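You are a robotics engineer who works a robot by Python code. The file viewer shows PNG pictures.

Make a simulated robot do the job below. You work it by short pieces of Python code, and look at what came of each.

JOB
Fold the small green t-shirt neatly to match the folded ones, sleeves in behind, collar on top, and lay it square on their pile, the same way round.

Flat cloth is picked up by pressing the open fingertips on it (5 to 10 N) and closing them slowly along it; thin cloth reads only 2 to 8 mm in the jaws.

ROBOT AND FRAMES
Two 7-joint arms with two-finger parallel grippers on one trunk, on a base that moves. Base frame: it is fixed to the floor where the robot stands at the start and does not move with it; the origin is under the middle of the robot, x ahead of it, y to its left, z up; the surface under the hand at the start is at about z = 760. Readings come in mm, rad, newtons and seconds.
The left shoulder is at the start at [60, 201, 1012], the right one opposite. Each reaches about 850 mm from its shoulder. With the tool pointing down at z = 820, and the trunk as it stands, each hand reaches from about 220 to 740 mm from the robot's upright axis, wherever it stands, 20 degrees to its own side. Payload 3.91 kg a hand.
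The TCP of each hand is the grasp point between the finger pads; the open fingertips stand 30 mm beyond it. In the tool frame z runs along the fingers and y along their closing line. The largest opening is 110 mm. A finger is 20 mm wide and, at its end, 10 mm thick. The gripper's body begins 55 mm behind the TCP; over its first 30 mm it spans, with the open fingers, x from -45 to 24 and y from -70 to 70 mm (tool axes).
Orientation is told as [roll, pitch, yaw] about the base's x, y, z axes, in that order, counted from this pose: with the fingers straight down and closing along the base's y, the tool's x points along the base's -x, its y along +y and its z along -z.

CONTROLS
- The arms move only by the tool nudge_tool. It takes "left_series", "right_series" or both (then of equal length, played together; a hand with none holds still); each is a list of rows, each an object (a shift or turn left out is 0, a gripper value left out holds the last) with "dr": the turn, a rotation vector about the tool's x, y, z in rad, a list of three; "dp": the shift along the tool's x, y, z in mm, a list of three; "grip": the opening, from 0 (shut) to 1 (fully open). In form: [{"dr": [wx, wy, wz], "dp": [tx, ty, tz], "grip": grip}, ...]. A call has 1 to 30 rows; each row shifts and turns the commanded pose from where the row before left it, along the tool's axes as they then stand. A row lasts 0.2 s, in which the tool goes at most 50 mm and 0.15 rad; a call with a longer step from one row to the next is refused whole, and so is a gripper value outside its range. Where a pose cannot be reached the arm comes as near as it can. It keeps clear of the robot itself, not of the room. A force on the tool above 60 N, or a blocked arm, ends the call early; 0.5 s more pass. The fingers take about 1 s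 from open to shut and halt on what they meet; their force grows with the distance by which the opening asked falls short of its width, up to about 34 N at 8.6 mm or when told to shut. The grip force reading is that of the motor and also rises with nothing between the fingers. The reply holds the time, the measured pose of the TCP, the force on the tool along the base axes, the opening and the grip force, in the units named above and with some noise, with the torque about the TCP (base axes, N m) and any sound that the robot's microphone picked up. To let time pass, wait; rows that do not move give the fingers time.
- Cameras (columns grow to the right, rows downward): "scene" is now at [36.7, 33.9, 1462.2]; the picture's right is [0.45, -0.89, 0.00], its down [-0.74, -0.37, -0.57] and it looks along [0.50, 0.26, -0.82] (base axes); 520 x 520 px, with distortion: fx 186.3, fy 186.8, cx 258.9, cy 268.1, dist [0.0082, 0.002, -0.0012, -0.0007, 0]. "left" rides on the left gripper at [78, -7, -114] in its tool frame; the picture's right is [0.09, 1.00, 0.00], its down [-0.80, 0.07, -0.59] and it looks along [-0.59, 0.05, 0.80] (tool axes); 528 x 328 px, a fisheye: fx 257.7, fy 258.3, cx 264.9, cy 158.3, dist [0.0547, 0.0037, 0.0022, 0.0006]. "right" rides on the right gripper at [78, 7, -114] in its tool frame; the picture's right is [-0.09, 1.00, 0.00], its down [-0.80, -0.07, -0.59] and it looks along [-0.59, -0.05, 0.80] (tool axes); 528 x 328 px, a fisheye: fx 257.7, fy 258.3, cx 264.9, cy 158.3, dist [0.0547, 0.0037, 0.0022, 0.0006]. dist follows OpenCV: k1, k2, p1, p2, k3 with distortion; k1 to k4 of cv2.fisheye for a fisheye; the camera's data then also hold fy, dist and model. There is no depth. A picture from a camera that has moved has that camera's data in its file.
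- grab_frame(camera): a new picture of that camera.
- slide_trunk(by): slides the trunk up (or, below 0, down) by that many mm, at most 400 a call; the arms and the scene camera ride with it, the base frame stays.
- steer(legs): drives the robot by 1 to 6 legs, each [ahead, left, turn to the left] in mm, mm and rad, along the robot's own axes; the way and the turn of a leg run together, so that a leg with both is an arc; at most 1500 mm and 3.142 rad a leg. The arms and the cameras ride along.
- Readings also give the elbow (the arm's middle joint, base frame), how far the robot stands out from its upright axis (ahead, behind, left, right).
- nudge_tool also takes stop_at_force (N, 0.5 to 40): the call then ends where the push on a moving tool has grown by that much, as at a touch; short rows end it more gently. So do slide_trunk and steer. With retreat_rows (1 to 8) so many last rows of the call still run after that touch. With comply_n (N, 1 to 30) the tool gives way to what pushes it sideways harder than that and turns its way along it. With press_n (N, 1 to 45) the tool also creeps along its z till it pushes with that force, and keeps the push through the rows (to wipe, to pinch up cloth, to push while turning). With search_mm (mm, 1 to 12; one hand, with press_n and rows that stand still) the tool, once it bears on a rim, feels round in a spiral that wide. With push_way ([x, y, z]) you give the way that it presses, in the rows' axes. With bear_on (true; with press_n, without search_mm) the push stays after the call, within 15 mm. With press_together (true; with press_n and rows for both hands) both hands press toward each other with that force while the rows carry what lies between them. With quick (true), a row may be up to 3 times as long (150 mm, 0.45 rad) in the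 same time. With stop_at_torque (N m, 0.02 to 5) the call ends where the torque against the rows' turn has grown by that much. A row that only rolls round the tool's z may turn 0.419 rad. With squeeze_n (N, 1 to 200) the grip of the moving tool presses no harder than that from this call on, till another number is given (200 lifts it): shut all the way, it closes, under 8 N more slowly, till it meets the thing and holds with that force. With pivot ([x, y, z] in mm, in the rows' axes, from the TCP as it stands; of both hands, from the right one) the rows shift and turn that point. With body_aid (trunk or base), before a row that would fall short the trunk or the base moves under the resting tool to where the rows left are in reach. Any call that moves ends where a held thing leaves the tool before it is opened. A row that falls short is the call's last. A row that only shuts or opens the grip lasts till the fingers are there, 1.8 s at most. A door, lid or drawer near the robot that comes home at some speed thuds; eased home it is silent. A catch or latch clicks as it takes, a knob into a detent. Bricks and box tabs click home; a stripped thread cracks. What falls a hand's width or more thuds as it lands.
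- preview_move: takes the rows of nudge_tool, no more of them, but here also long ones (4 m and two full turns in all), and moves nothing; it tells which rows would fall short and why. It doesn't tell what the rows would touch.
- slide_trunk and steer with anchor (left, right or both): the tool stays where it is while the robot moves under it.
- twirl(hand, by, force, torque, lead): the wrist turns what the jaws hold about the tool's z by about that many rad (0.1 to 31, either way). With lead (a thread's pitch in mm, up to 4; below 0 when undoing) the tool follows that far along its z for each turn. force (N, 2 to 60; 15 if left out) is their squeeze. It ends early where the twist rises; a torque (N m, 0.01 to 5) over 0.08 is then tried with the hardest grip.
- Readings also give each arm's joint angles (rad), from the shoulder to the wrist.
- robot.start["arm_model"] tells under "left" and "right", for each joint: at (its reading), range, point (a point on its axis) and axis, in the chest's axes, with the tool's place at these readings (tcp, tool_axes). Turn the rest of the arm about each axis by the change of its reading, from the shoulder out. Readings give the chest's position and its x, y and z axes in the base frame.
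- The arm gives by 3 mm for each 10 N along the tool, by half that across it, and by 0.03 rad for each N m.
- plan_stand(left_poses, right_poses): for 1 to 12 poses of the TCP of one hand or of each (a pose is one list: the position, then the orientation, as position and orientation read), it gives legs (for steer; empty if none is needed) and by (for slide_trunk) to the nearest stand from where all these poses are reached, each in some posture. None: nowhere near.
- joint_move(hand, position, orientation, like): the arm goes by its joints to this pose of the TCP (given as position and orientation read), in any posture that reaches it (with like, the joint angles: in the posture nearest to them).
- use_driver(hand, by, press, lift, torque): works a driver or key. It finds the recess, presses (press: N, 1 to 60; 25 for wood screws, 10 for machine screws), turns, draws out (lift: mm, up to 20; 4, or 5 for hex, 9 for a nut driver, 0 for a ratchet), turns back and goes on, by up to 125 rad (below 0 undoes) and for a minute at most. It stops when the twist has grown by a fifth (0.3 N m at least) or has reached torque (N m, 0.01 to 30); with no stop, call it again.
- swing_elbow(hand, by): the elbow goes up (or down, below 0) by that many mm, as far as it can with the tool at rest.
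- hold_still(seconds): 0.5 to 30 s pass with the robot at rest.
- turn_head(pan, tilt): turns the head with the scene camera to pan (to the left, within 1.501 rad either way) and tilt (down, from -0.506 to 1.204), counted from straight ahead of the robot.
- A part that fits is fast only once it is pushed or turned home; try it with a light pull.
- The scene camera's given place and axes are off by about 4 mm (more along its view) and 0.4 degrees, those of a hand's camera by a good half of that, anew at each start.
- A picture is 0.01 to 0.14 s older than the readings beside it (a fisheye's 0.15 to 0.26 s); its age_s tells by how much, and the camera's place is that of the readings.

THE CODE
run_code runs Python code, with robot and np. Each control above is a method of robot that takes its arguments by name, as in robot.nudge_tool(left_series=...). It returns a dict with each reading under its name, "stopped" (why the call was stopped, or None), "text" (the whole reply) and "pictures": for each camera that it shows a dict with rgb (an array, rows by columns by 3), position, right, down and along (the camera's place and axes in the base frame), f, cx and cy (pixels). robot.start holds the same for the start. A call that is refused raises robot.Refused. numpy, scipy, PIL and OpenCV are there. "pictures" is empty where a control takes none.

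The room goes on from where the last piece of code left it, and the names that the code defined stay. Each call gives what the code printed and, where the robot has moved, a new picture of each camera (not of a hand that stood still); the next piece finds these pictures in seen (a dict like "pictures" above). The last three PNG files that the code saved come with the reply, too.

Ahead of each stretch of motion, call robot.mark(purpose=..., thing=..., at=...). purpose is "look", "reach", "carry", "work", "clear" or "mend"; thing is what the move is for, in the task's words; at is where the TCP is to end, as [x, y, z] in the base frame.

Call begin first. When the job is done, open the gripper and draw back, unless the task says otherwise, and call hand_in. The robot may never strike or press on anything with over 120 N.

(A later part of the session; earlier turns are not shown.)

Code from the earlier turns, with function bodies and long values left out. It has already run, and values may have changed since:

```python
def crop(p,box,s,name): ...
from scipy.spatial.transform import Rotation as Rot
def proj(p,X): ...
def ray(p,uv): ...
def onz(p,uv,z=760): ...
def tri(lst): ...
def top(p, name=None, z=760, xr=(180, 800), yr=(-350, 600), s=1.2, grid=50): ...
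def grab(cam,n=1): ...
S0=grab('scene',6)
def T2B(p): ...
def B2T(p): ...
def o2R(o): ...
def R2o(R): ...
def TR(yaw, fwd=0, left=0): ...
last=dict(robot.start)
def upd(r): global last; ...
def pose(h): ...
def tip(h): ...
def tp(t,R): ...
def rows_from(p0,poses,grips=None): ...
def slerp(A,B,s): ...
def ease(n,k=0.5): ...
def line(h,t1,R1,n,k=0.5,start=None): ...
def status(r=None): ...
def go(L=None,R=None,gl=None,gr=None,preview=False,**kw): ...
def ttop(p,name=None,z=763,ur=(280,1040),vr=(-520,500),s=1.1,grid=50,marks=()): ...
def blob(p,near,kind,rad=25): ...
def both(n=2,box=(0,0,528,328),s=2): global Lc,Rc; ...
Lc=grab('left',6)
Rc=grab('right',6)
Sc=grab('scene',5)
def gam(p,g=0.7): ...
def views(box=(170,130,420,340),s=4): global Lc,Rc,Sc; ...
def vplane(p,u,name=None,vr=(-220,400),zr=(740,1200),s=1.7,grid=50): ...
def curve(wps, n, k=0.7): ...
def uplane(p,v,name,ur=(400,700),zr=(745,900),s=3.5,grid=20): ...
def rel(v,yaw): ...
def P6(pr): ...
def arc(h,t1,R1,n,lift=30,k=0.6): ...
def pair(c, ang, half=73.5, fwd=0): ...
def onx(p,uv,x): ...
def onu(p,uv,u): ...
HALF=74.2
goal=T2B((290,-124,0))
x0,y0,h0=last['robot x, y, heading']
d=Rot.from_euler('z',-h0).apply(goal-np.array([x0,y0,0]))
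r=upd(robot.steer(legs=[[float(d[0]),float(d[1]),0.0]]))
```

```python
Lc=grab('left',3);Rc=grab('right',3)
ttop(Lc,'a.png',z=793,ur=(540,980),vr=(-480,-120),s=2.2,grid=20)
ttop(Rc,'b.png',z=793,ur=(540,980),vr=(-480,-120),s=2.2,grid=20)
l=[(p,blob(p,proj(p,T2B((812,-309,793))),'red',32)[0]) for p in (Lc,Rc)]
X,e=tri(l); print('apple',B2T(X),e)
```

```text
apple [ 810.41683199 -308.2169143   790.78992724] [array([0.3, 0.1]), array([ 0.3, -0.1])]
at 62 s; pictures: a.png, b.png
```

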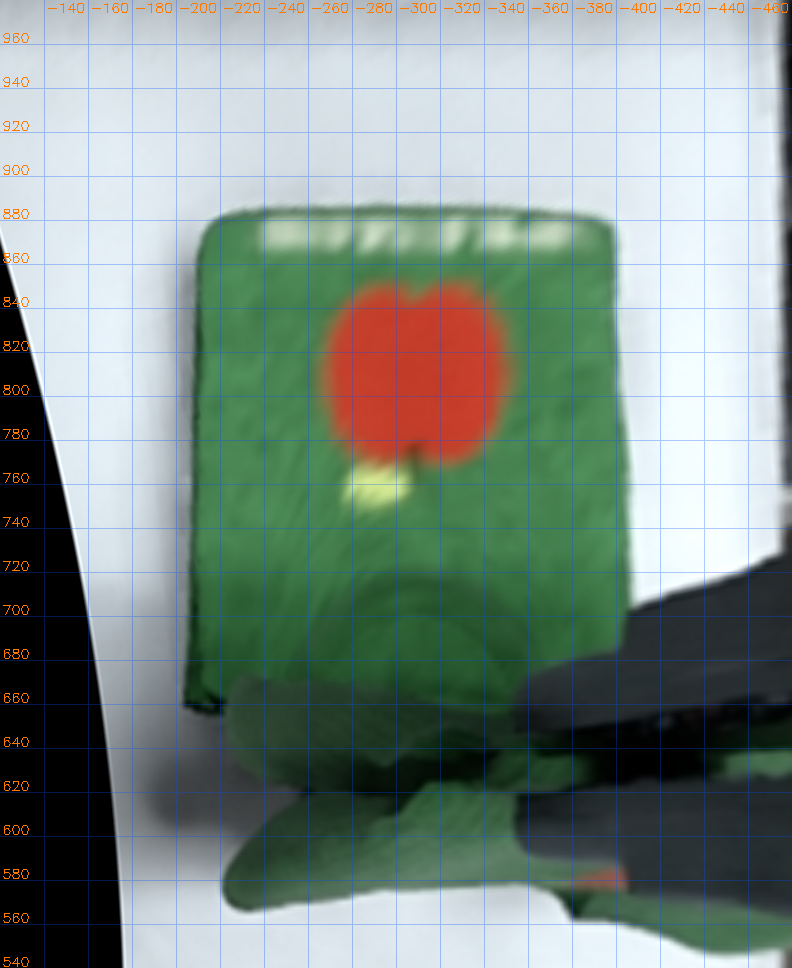

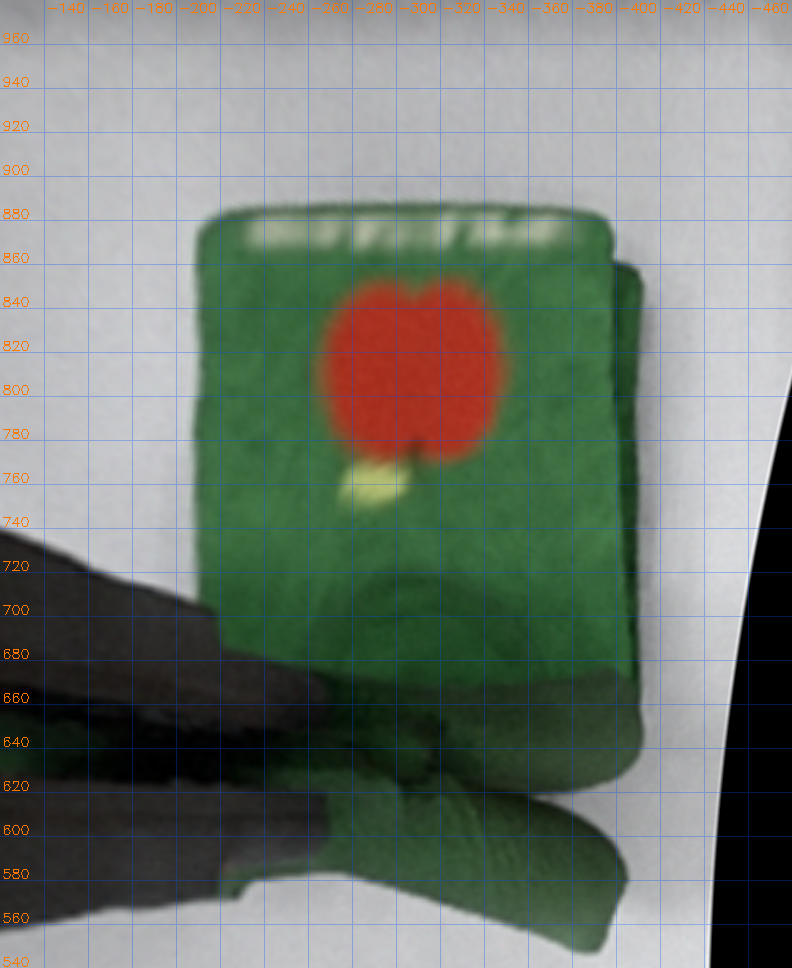

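```python
VC=-308.0
C=curve([(617,1050,0),(600,1022,0),(603,1000,0),(645,993,0),(700,973,0),(755,920,-3)],15,k=0.6)
print(np.round(C))
seq=[pair((u,VC,z),90,HALF,t) for u,z,t in C]
L=[s[0] for s in seq];R=[s[1] for s in seq]
robot.mark(purpose='carry',thing='small green t-shirt',at=[float(x) for x in tp((864,VC+HALF,812),TR(-90,-12))[0]])
pv=go(L,R,preview=True)
if 'every row' in pv['text']:
    r=go(L,R)
    views((230,200,460,400),5)
```

```text
[[ 6.110e+02  1.044e+03  0.000e+00]
 [ 6.040e+02  1.035e+03  0.000e+00]
 [ 6.000e+02  1.023e+03  0.000e+00]
 [ 6.020e+02  1.005e+03  0.000e+00]
 [ 6.090e+02  9.970e+02  0.000e+00]
 [ 6.310e+02  9.950e+02  0.000e+00]
 [ 6.530e+02  9.910e+02  0.000e+00]
 [ 6.730e+02  9.850e+02  0.000e+00]
 [ 6.920e+02  9.770e+02  0.000e+00]
 [ 7.090e+02  9.680e+02 -0.000e+00]
 [ 7.220e+02  9.570e+02 -1.000e+00]
 [ 7.340e+02  9.460e+02 -1.000e+00]
 [ 7.430e+02  9.360e+02 -2.000e+00]
 [ 7.500e+02  9.270e+02 -3.000e+00]
 [ 7.550e+02  9.200e+02 -3.000e+00]]
every row is in reach
stopped: None clock 65.2
left tip(T) [ 753.9 -233.3  919.3] z(T) [-0.05  0.   -1.  ] x(T) [-0.  1.  0.] F [0.3, -0.4, 0.3] gap 6.8 gf 20.9 q [-0.398, 1.014, 0.084, 1.45, -0.449, 0.93, -0.611] el [623.0, 88.0, 1349.0]
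right tip(T) [ 754.1 -382.1  919.8] z(T) [-0.05  0.   -1.  ] x(T) [-0. -1. -0.] F [-0.1, 0.6, -0.1] gap 7.0 gf 23.7 q [0.08, 0.85, 0.248, 1.555, -0.672, 0.965, -1.201] el [612.0, -368.0, 1346.0]
at 65 s; pictures: scene, right, left, a.png, b.png, c.png
```

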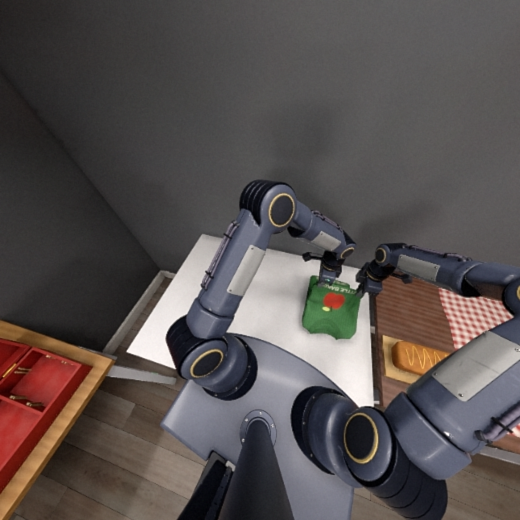

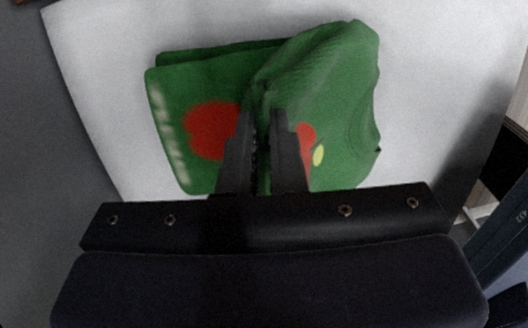

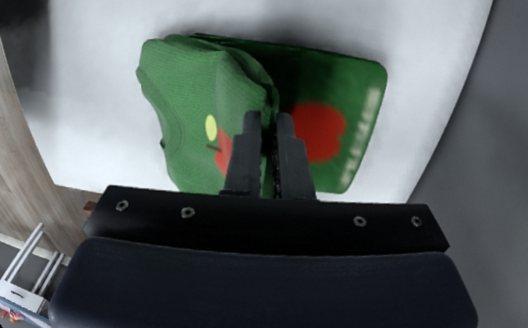

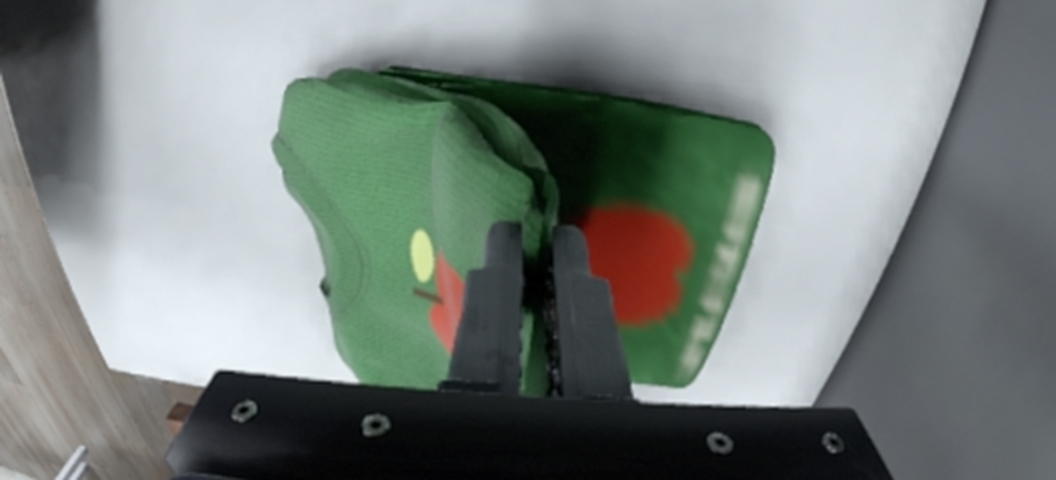

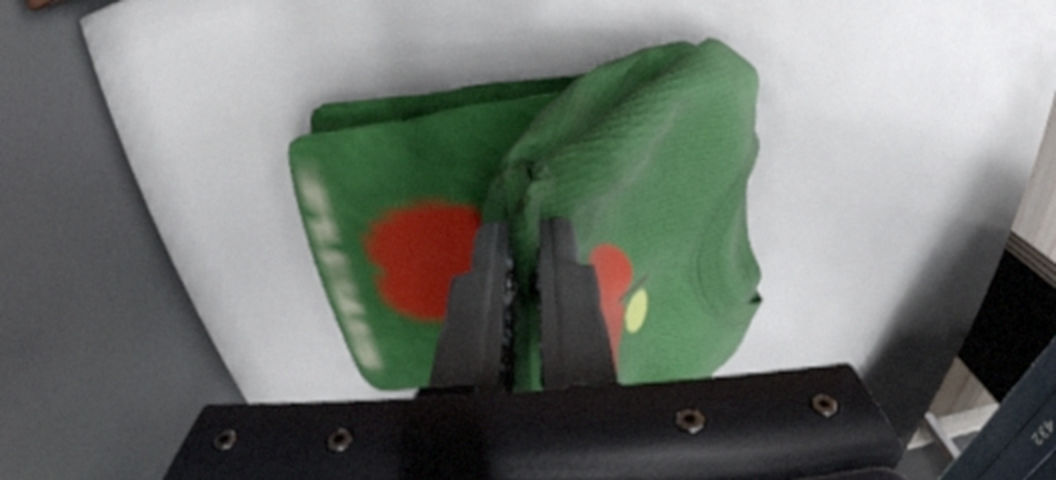

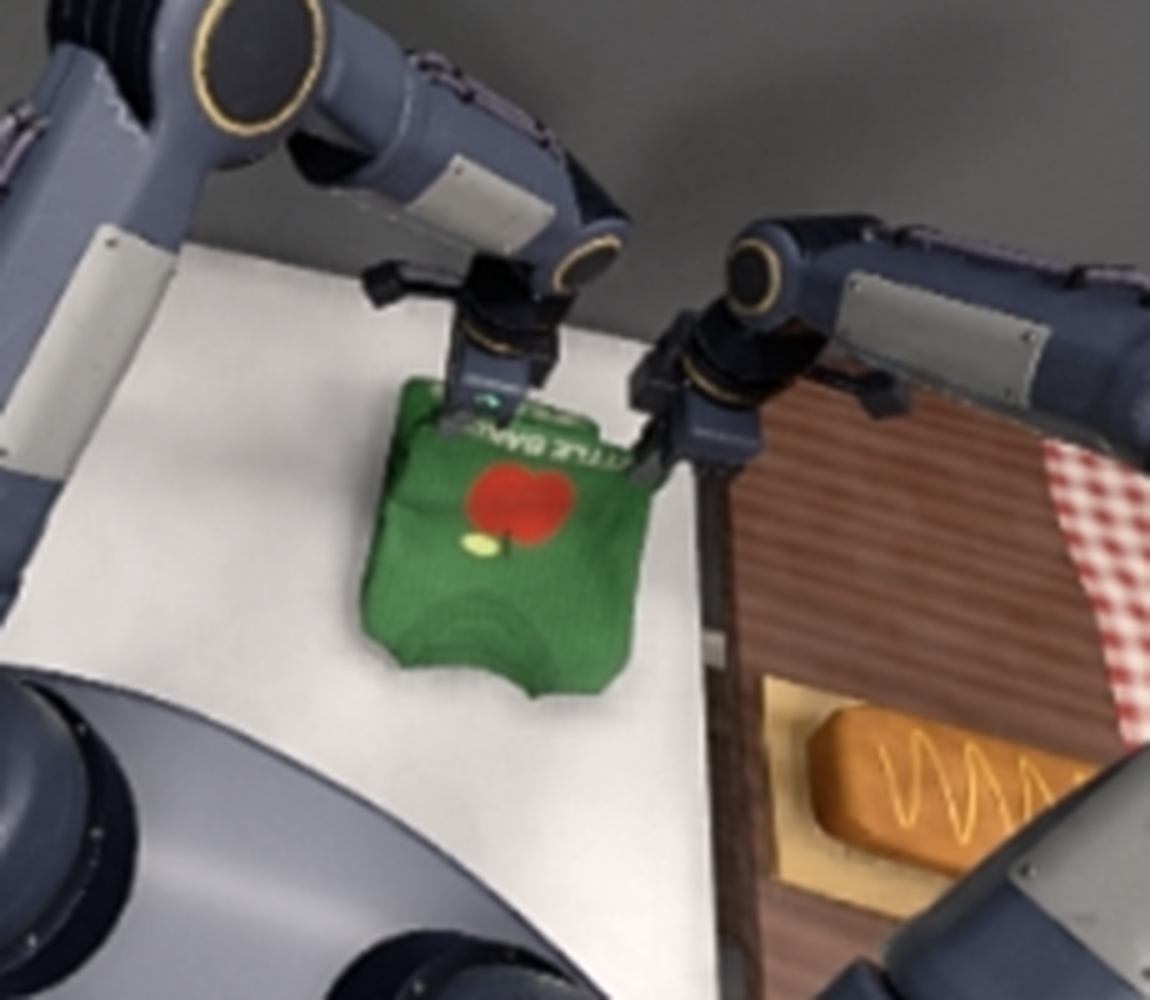

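```python
ttop(Lc,'a.png',z=795,ur=(540,920),vr=(-460,-160),s=2.6,grid=20)
ttop(Rc,'b.png',z=795,ur=(540,920),vr=(-460,-160),s=2.6,grid=20)
for nm,a,b,c in (('collar tip L',(274,145),(760,298),(402,668)),('collar tip R',(321,287),(759,143),(535,699))):
    X,e=tri([(Lc,(a[0]/2,a[1]/2)),(Rc,(b[0]/2,b[1]/2)),(Sc,(230+c[0]/5-.5,200+c[1]/5-.5))]); print(nm,B2T(X),e)
X,e=tri([(Lc,(422/2,255/2)),(Rc,(636/2,311/2))]); print('leaf',B2T(X),e)
```

```text
collar tip L [ 594.76013151 -248.95811927  786.46124194] [array([ 0., -2.]), array([-1. ,  1.4]), array([0.9, 0.6])]
collar tip R [ 606.24458387 -359.98170862  773.57810917] [array([-0.6, -0.5]), array([-1. ,  0.6]), array([0.4, 0.2])]
leaf [ 698.49863179 -289.49637759  837.1263109 ] [array([-0.4,  0. ]), array([-0.3, -0. ])]
at 65 s; pictures: a.png, b.png
```

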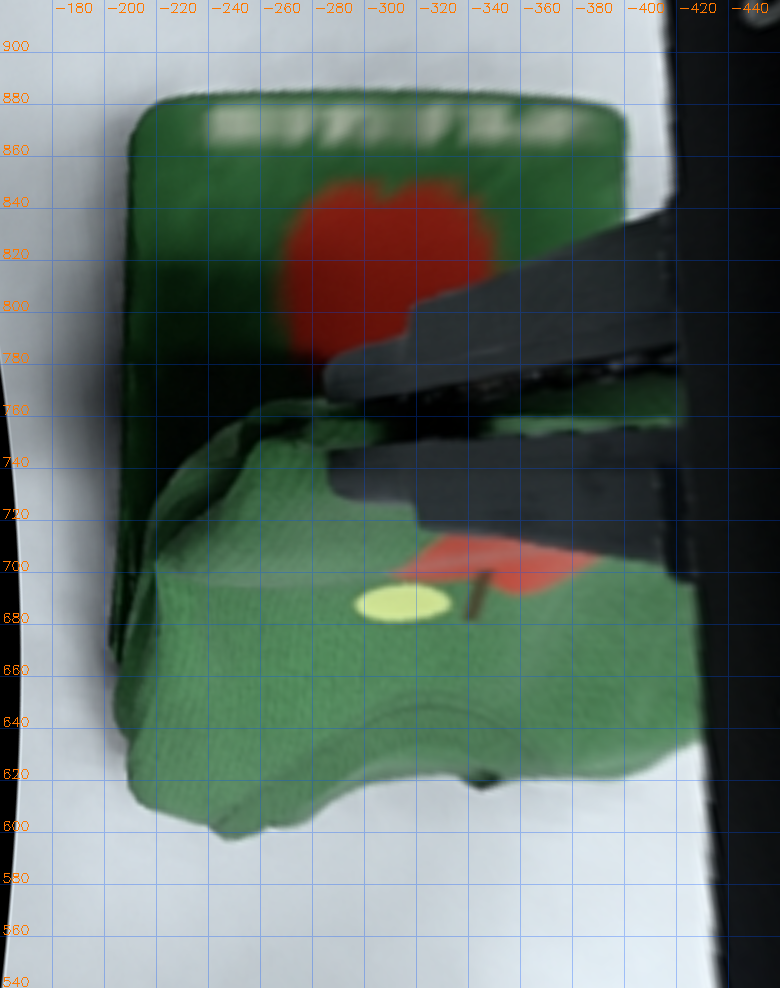

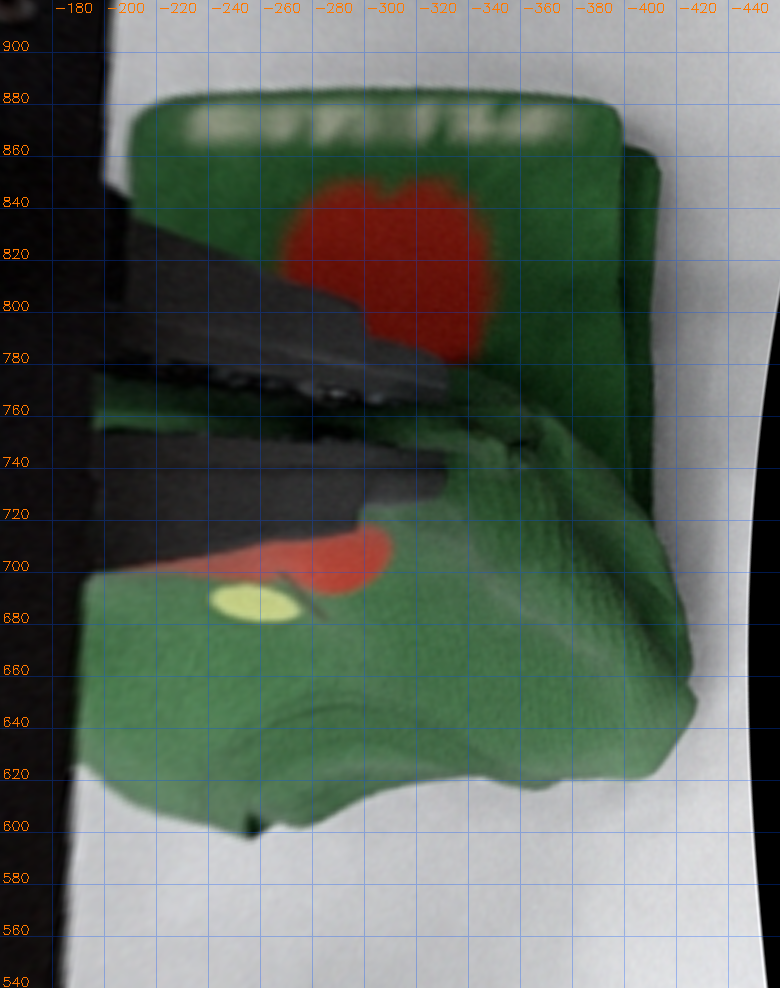

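```python
C=curve([(754,919,-3),(800,897,-5),(838,860,-9),(860,818,-13)],10,k=0.7)
seq=[pair((u,VC,z),90,HALF,t) for u,z,t in C]
L=[s[0] for s in seq];R=[s[1] for s in seq]
pv=go(L,R,preview=True)
if 'every row' in pv['text']:
    r=go(L,R)
    views((270,230,400,360),8)
    ttop(Lc,'a.png',z=806,ur=(580,940),vr=(-460,-160),s=2.6,grid=20)
    ttop(Rc,'b.png',z=806,ur=(580,940),vr=(-460,-160),s=2.6,grid=20)
```

```text
every row is in reach
stopped: None clock 68.5
left tip(T) [ 860.6 -234.   818.4] z(T) [-0.23 -0.   -0.97] x(T) [ 0.  1. -0.] F [0.1, -0.8, 0.1] gap 6.8 gf 20.8 q [-0.211, 1.52, 0.131, 0.639, -0.384, 1.302, -0.951] el [689.0, 71.0, 1184.0]
right tip(T) [ 861.2 -382.5  818.6] z(T) [-0.22 -0.01 -0.98] x(T) [-0.   -1.    0.01] F [-0.5, 0.3, 0.6] gap 7.0 gf 23.7 q [0.023, 1.445, 0.229, 0.653, -0.623, 1.356, -1.447] el [694.0, -294.0, 1181.0]
at 69 s; pictures: scene, right, left, c.png, a.png, b.png
```

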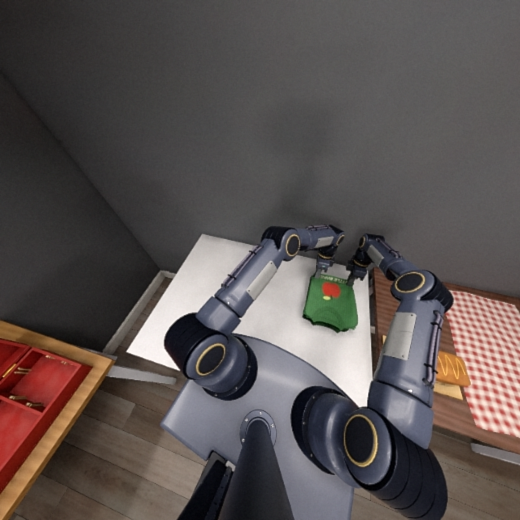

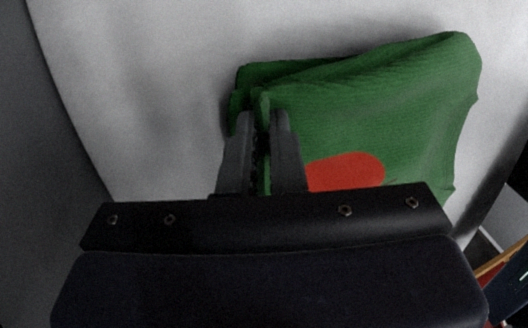

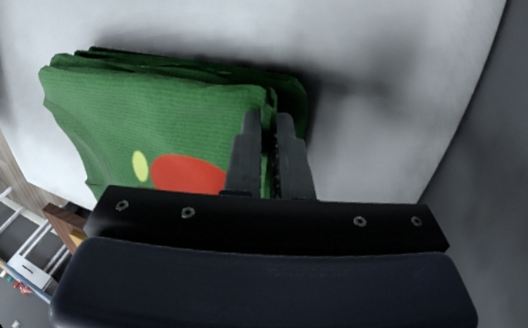

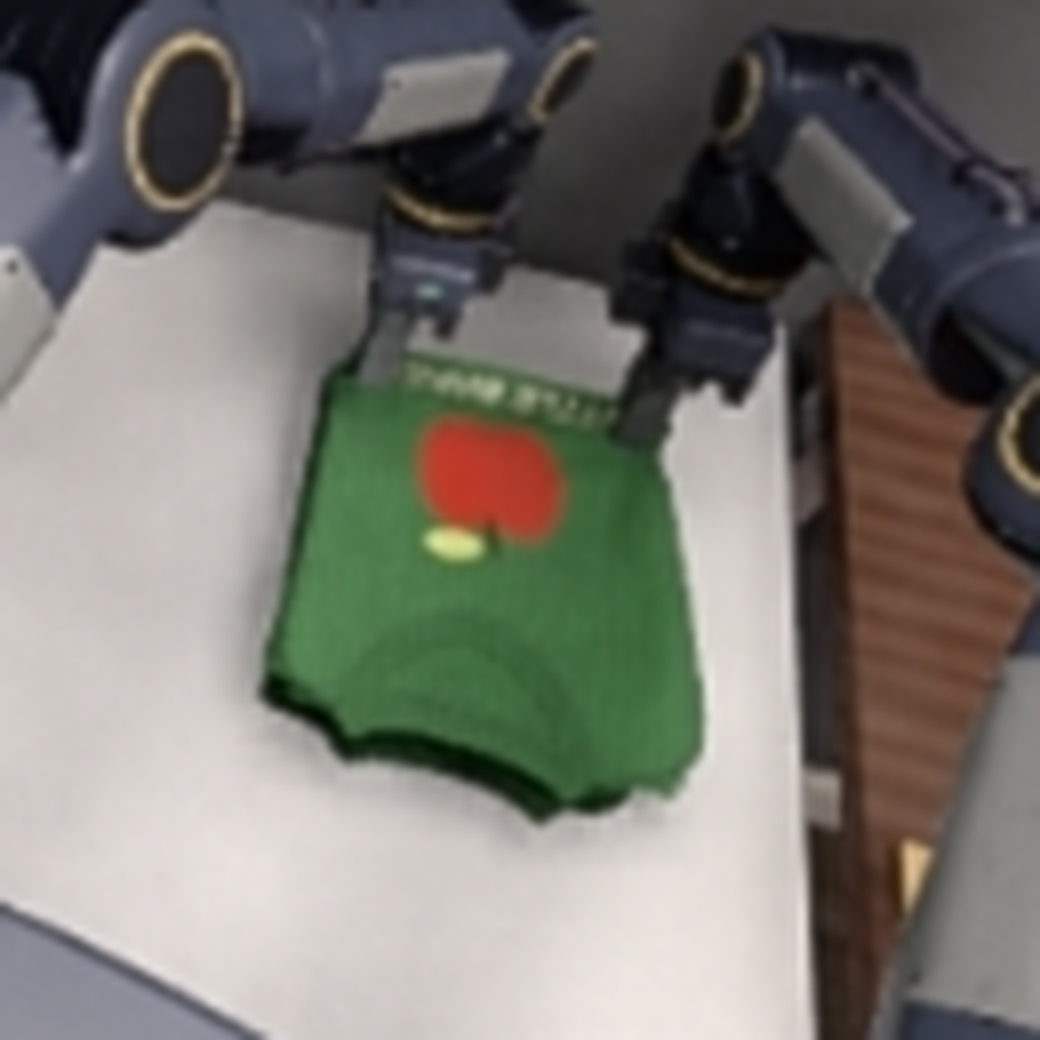

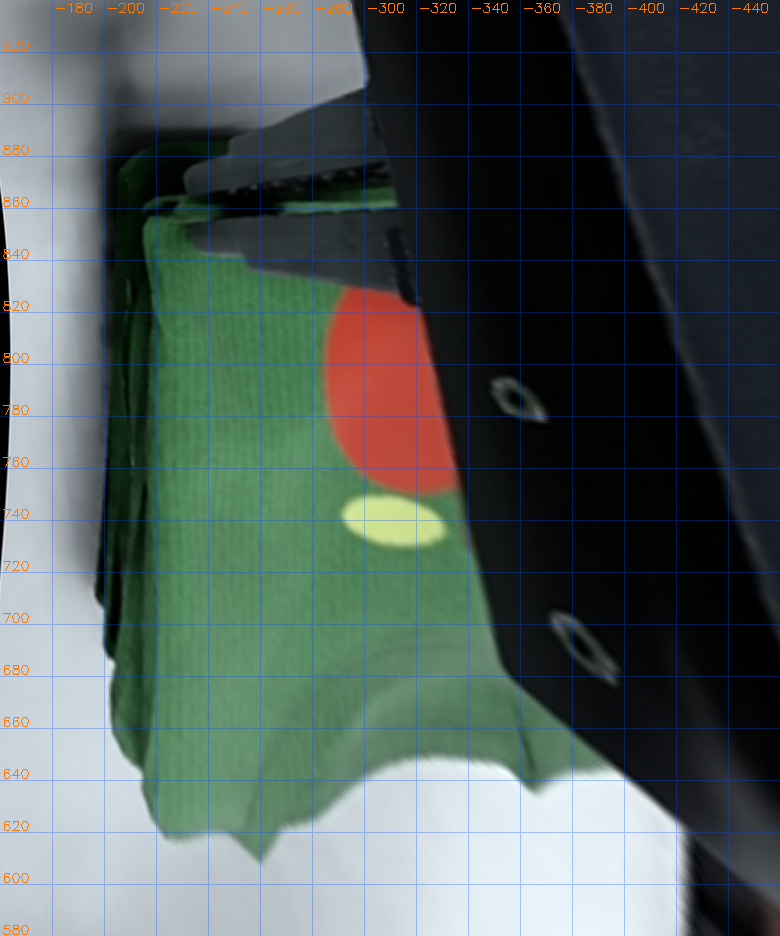

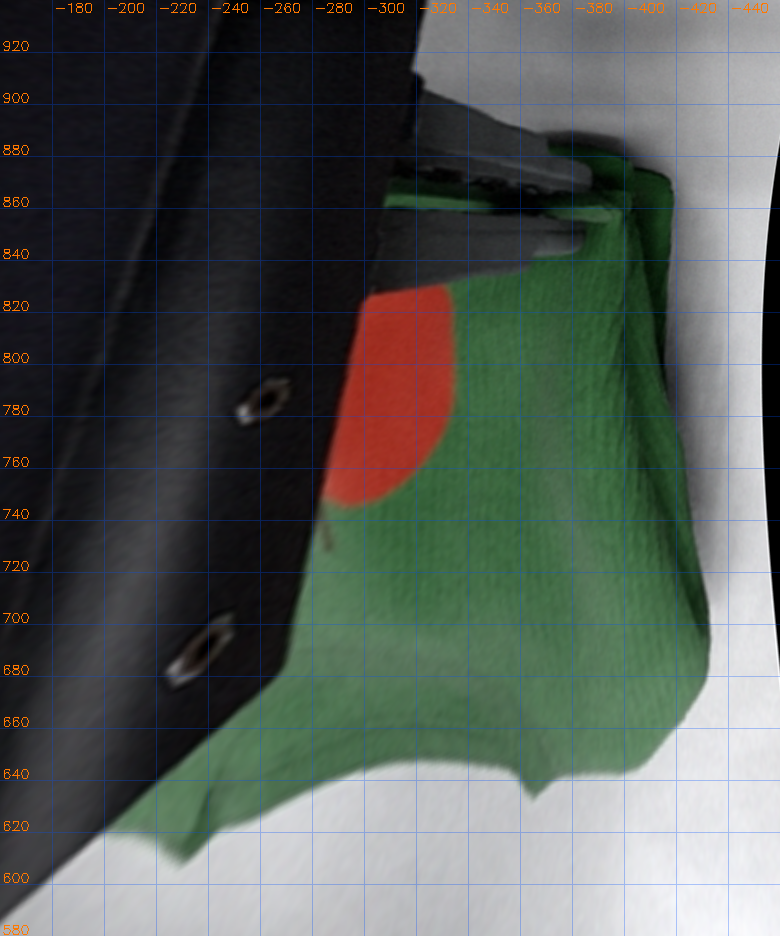

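```python
def back(p,u,v,z): return proj(p,T2B((u,v,z)))
X,e=tri([(Lc,back(Lc,608,-260,806)),(Rc,back(Rc,607,-230,806))]); print('tipL',B2T(X),e)
X,e=tri([(Lc,back(Lc,634,-366,806)),(Rc,back(Rc,633,-365,806))]); print('tipR',B2T(X),e)
X,e=tri([(Lc,back(Lc,740,-311,806)),(Sc,(270+453/8-.5,230+545/8-.5))]); print('leaf',B2T(X),e)
crop(gam(Lc,0.6),(20,20,330,210),4,'a.png');crop(gam(Rc,0.6),(200,10,510,210),4,'b.png')
ttop(Sc,'c.png',z=812,ur=(580,940),vr=(-460,-160),s=2.6,grid=20)
```

```text
tipL [ 632.38975452 -250.83204826  819.79262475] [array([-0.3,  0.1]), array([-0.2, -0.1])]
tipR [ 634.44804062 -365.49191231  806.57801659] [array([-0.2,  0.1]), array([-0.2, -0.1])]
leaf [ 760.3659135  -287.83055892  827.39604432] [array([-0.4, -1.5]), array([ 0.3, -0.1])]
at 69 s; pictures: a.png, b.png, c.png
```

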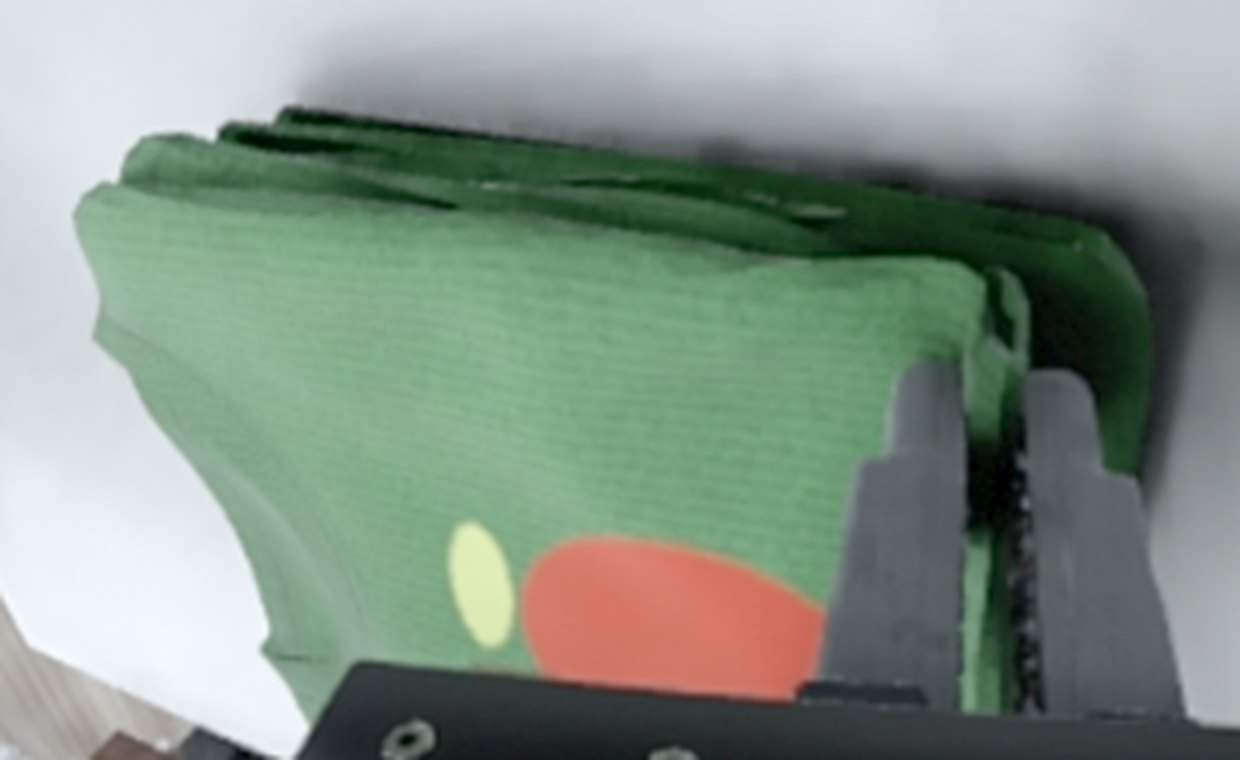

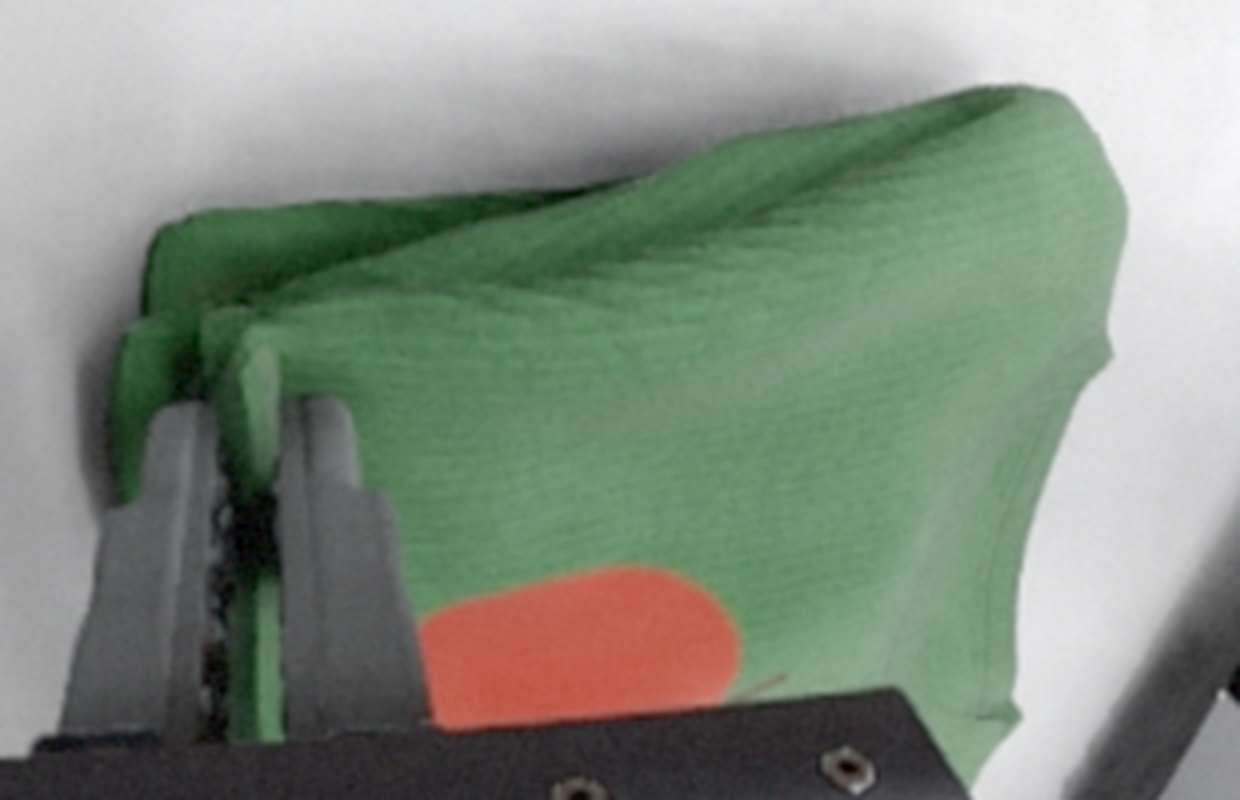

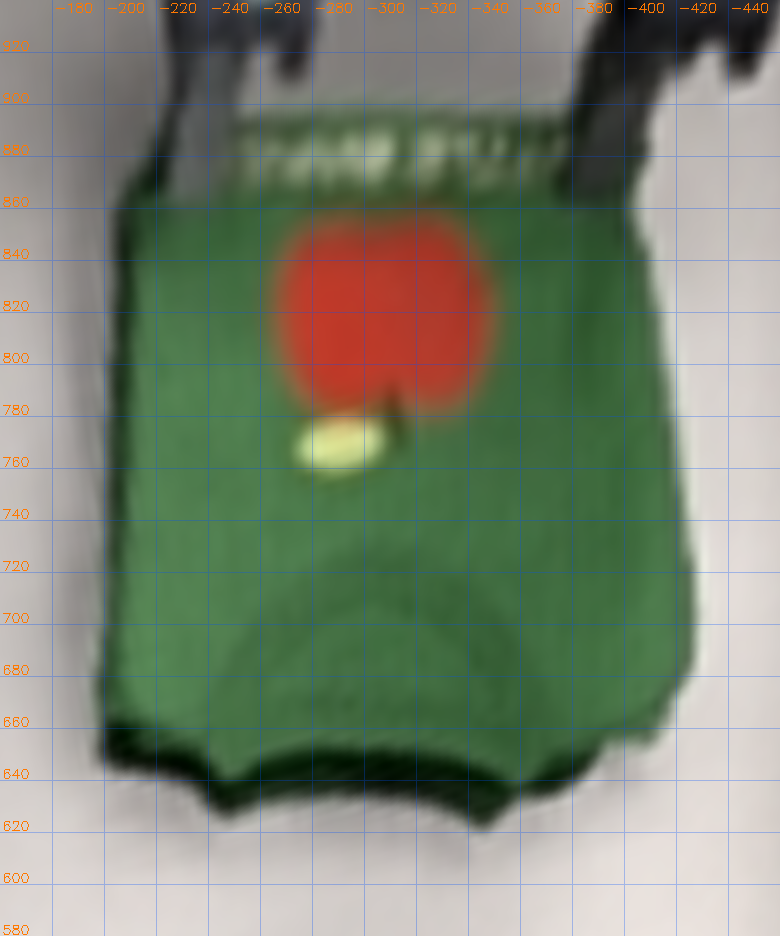

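```python
C=[(863,813,-13),(865,808,-13)]
seq=[pair((u,VC+1,z),90,HALF,t) for u,z,t in C]
r=go([s[0] for s in seq],[s[1] for s in seq])
robot.mark(purpose='clear',thing='small green t-shirt',at=[float(x) for x in tp((870,VC+HALF+10,900),TR(-90,0))[0]])
C=[(866,808,-13,0),(870,809,-12,0),(875,810,-11,0),(879,815,-10,0),(884,824,-8,0),(888,836,-6,0),(888,852,-4,2),(882,875,-2,5),(870,900,0,10)]
seq=[pair((u,VC+1,z),90,HALF+w,t) for u,z,t,w in C]
L=[s[0] for s in seq];R=[s[1] for s in seq]; g=[0.3]*6+[0.4,0.5,0.6]
pv=go(L,R,preview=True)
if 'every row' in pv['text']:
    r=go(L,R,gl=g,gr=g)
    views((270,230,400,360),8)
    crop(gam(Lc,0.6),(20,10,350,210),3,'a.png');crop(gam(Rc,0.6),(180,10,510,210),3,'b.png')
```

```text
stopped: None clock 69.5
left tip(T) [ 865.4 -233.4  809.8] z(T) [-0.23 -0.   -0.97] x(T) [ 0.  1. -0.] F [-0.5, -0.7, 4.0] gap 7.0 gf 21.8 q [-0.204, 1.56, 0.131, 0.576, -0.382, 1.321, -0.97] el [690.0, 68.0, 1171.0]
right tip(T) [ 865.6 -381.3  809.9] z(T) [-0.23  0.   -0.97] x(T) [ 0. -1. -0.] F [-1.3, 0.9, 6.2] gap 7.4 gf 25.0 q [0.019, 1.508, 0.234, 0.55, -0.614, 1.403, -1.485] el [696.0, -286.0, 1162.0]
every row is in reach
stopped: None clock 71.7
left tip(T) [ 869.2 -222.5  898.6] z(T) [-0.  0. -1.] x(T) [-0.01  1.    0.  ] F [0.3, -0.1, 0.2] gap 66.1 gf 0.0 q [-0.288, 1.211, 0.065, 1.023, -0.456, 1.068, -0.813] el [662.0, 87.0, 1286.0]
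right tip(T) [ 868.7 -391.6  897.4] z(T) [ 0.  0. -1.] x(T) [ 0. -1. -0.] F [-0.3, -0.2, 0.4] gap 66.3 gf 0.0 q [0.04, 1.131, 0.236, 1.035, -0.641, 1.098, -1.36] el [665.0, -333.0, 1275.0]
at 72 s; pictures: scene, right, left, c.png, a.png, b.png
```

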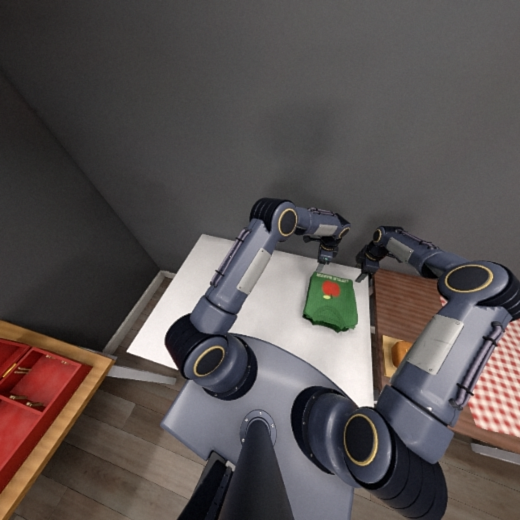

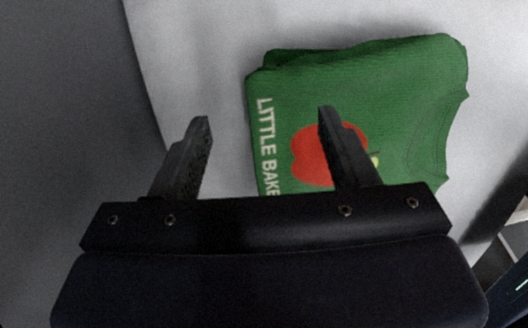

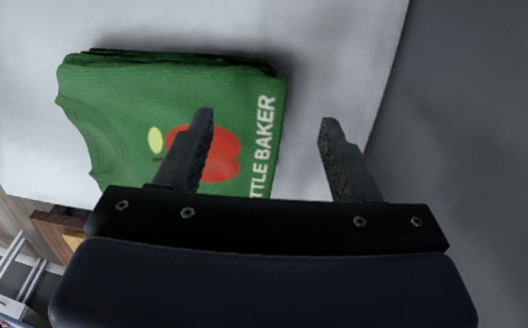

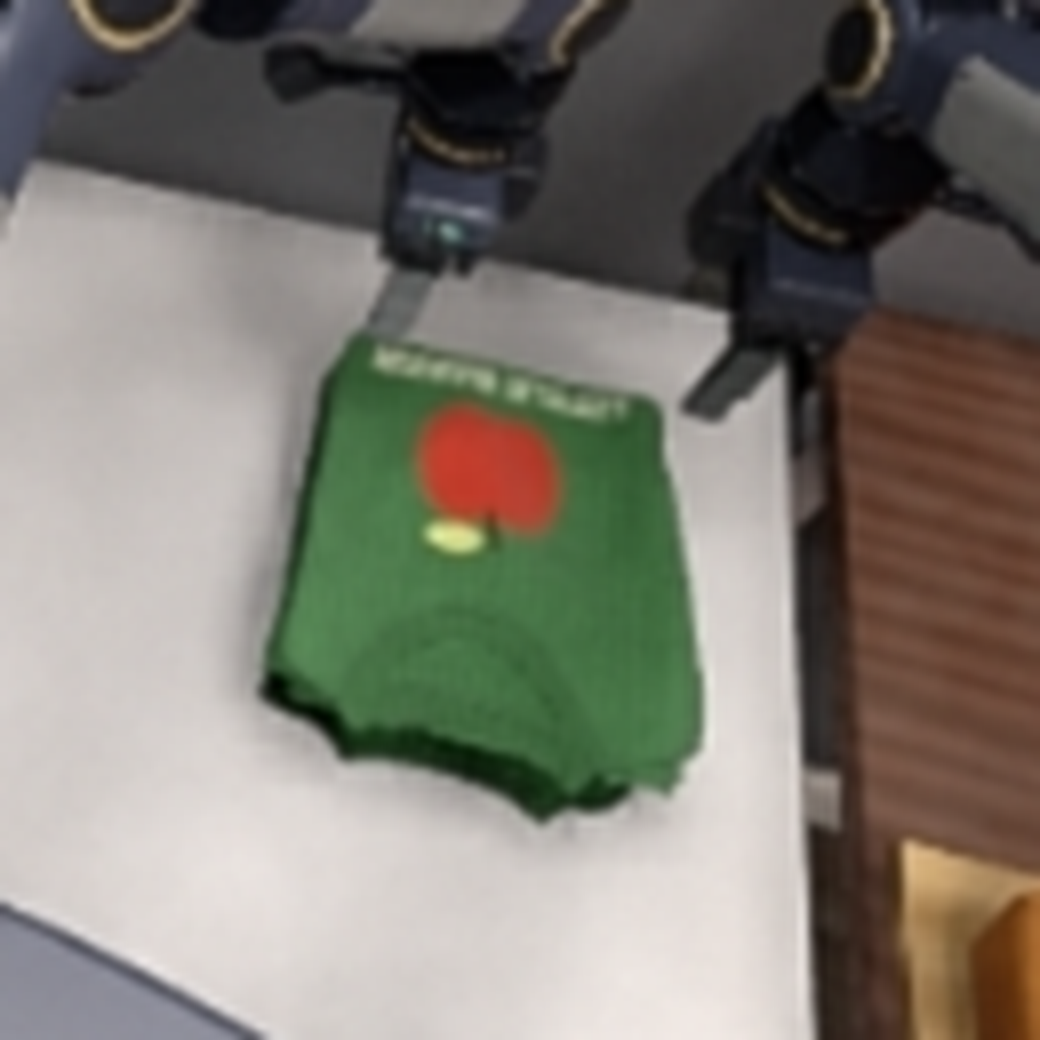

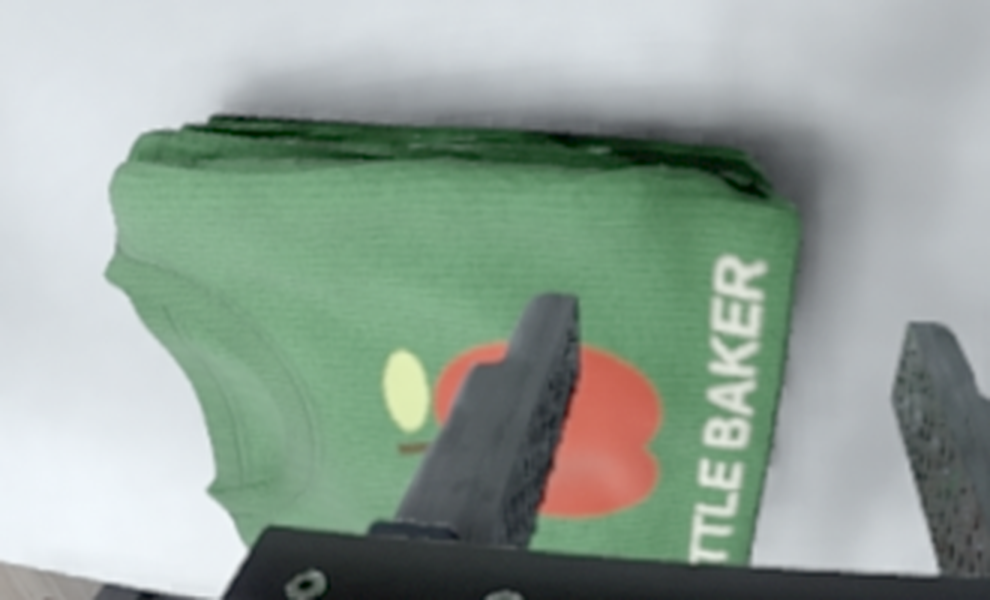

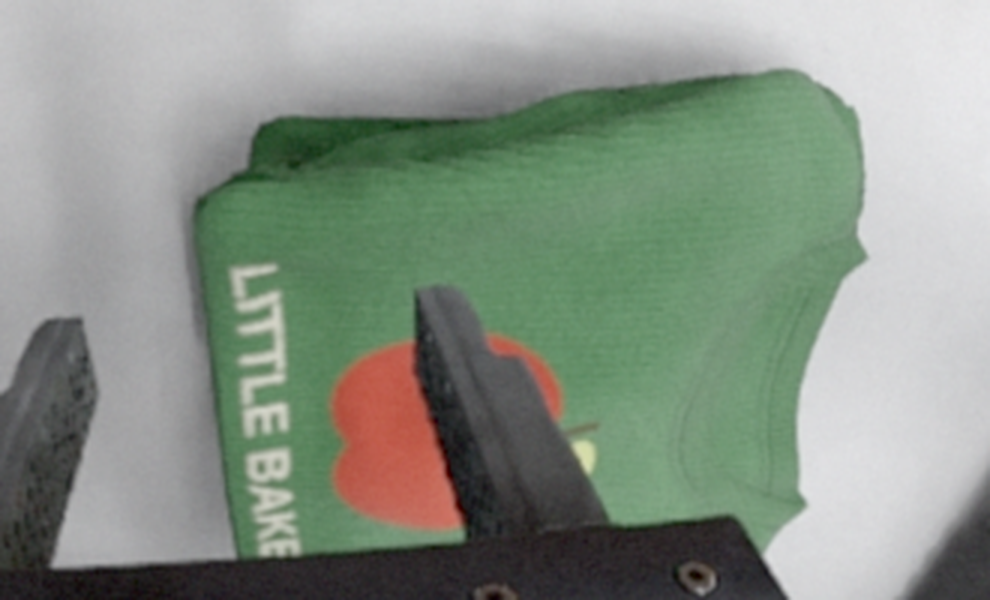

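```python
def Lp(a,b): return (20+a/3-.5,10+b/3-.5)
def Rp(a,b): return (180+a/3-.5,10+b/3-.5)
for nm,a,b in (('tipL',(105,274),(805,505)),('tipR',(208,490),(867,257)),('stem end',(400,450),(598,426)),('apple notch',(642,447),(345,436)),('B of BAKER',(727,432),(268,466))):
    X,e=tri([(Lc,Lp(*a)),(Rc,Rp(*b))]); print(nm,np.round(B2T(X),1),e)
mk=[(639,-254),(639,-362),(665,-210),(665,-407),(884,-211),(884,-400),(760,-209),(760,-404)]
ttop(Lc,'a.png',z=815,ur=(580,940),vr=(-460,-160),s=2.6,grid=20,marks=mk)
ttop(Rc,'b.png',z=812,ur=(580,940),vr=(-460,-160),s=2.6,grid=20,marks=mk)
ttop(Sc,'c.png',z=818,ur=(580,940),vr=(-460,-160),s=2.6,grid=20,marks=mk)
```

```text
tipL [ 635.1 -251.9  818.8] [array([ 0.2, -0.1]), array([0.2, 0. ])]
tipR [ 638.5 -366.   806.6] [array([-0.4,  0.2]), array([-0.6, -0.2])]
stem end [ 755.9 -313.1  831. ] [array([-0.3,  0. ]), array([-0.3, -0.1])]
apple notch [ 844.4 -309.6  822.2] [array([0.5, 0. ]), array([ 0.5, -0. ])]
B of BAKER [ 873.1 -299.5  823.3] [array([-0.2, -0. ]), array([-0.2, -0. ])]
at 72 s; pictures: a.png, b.png, c.png
```

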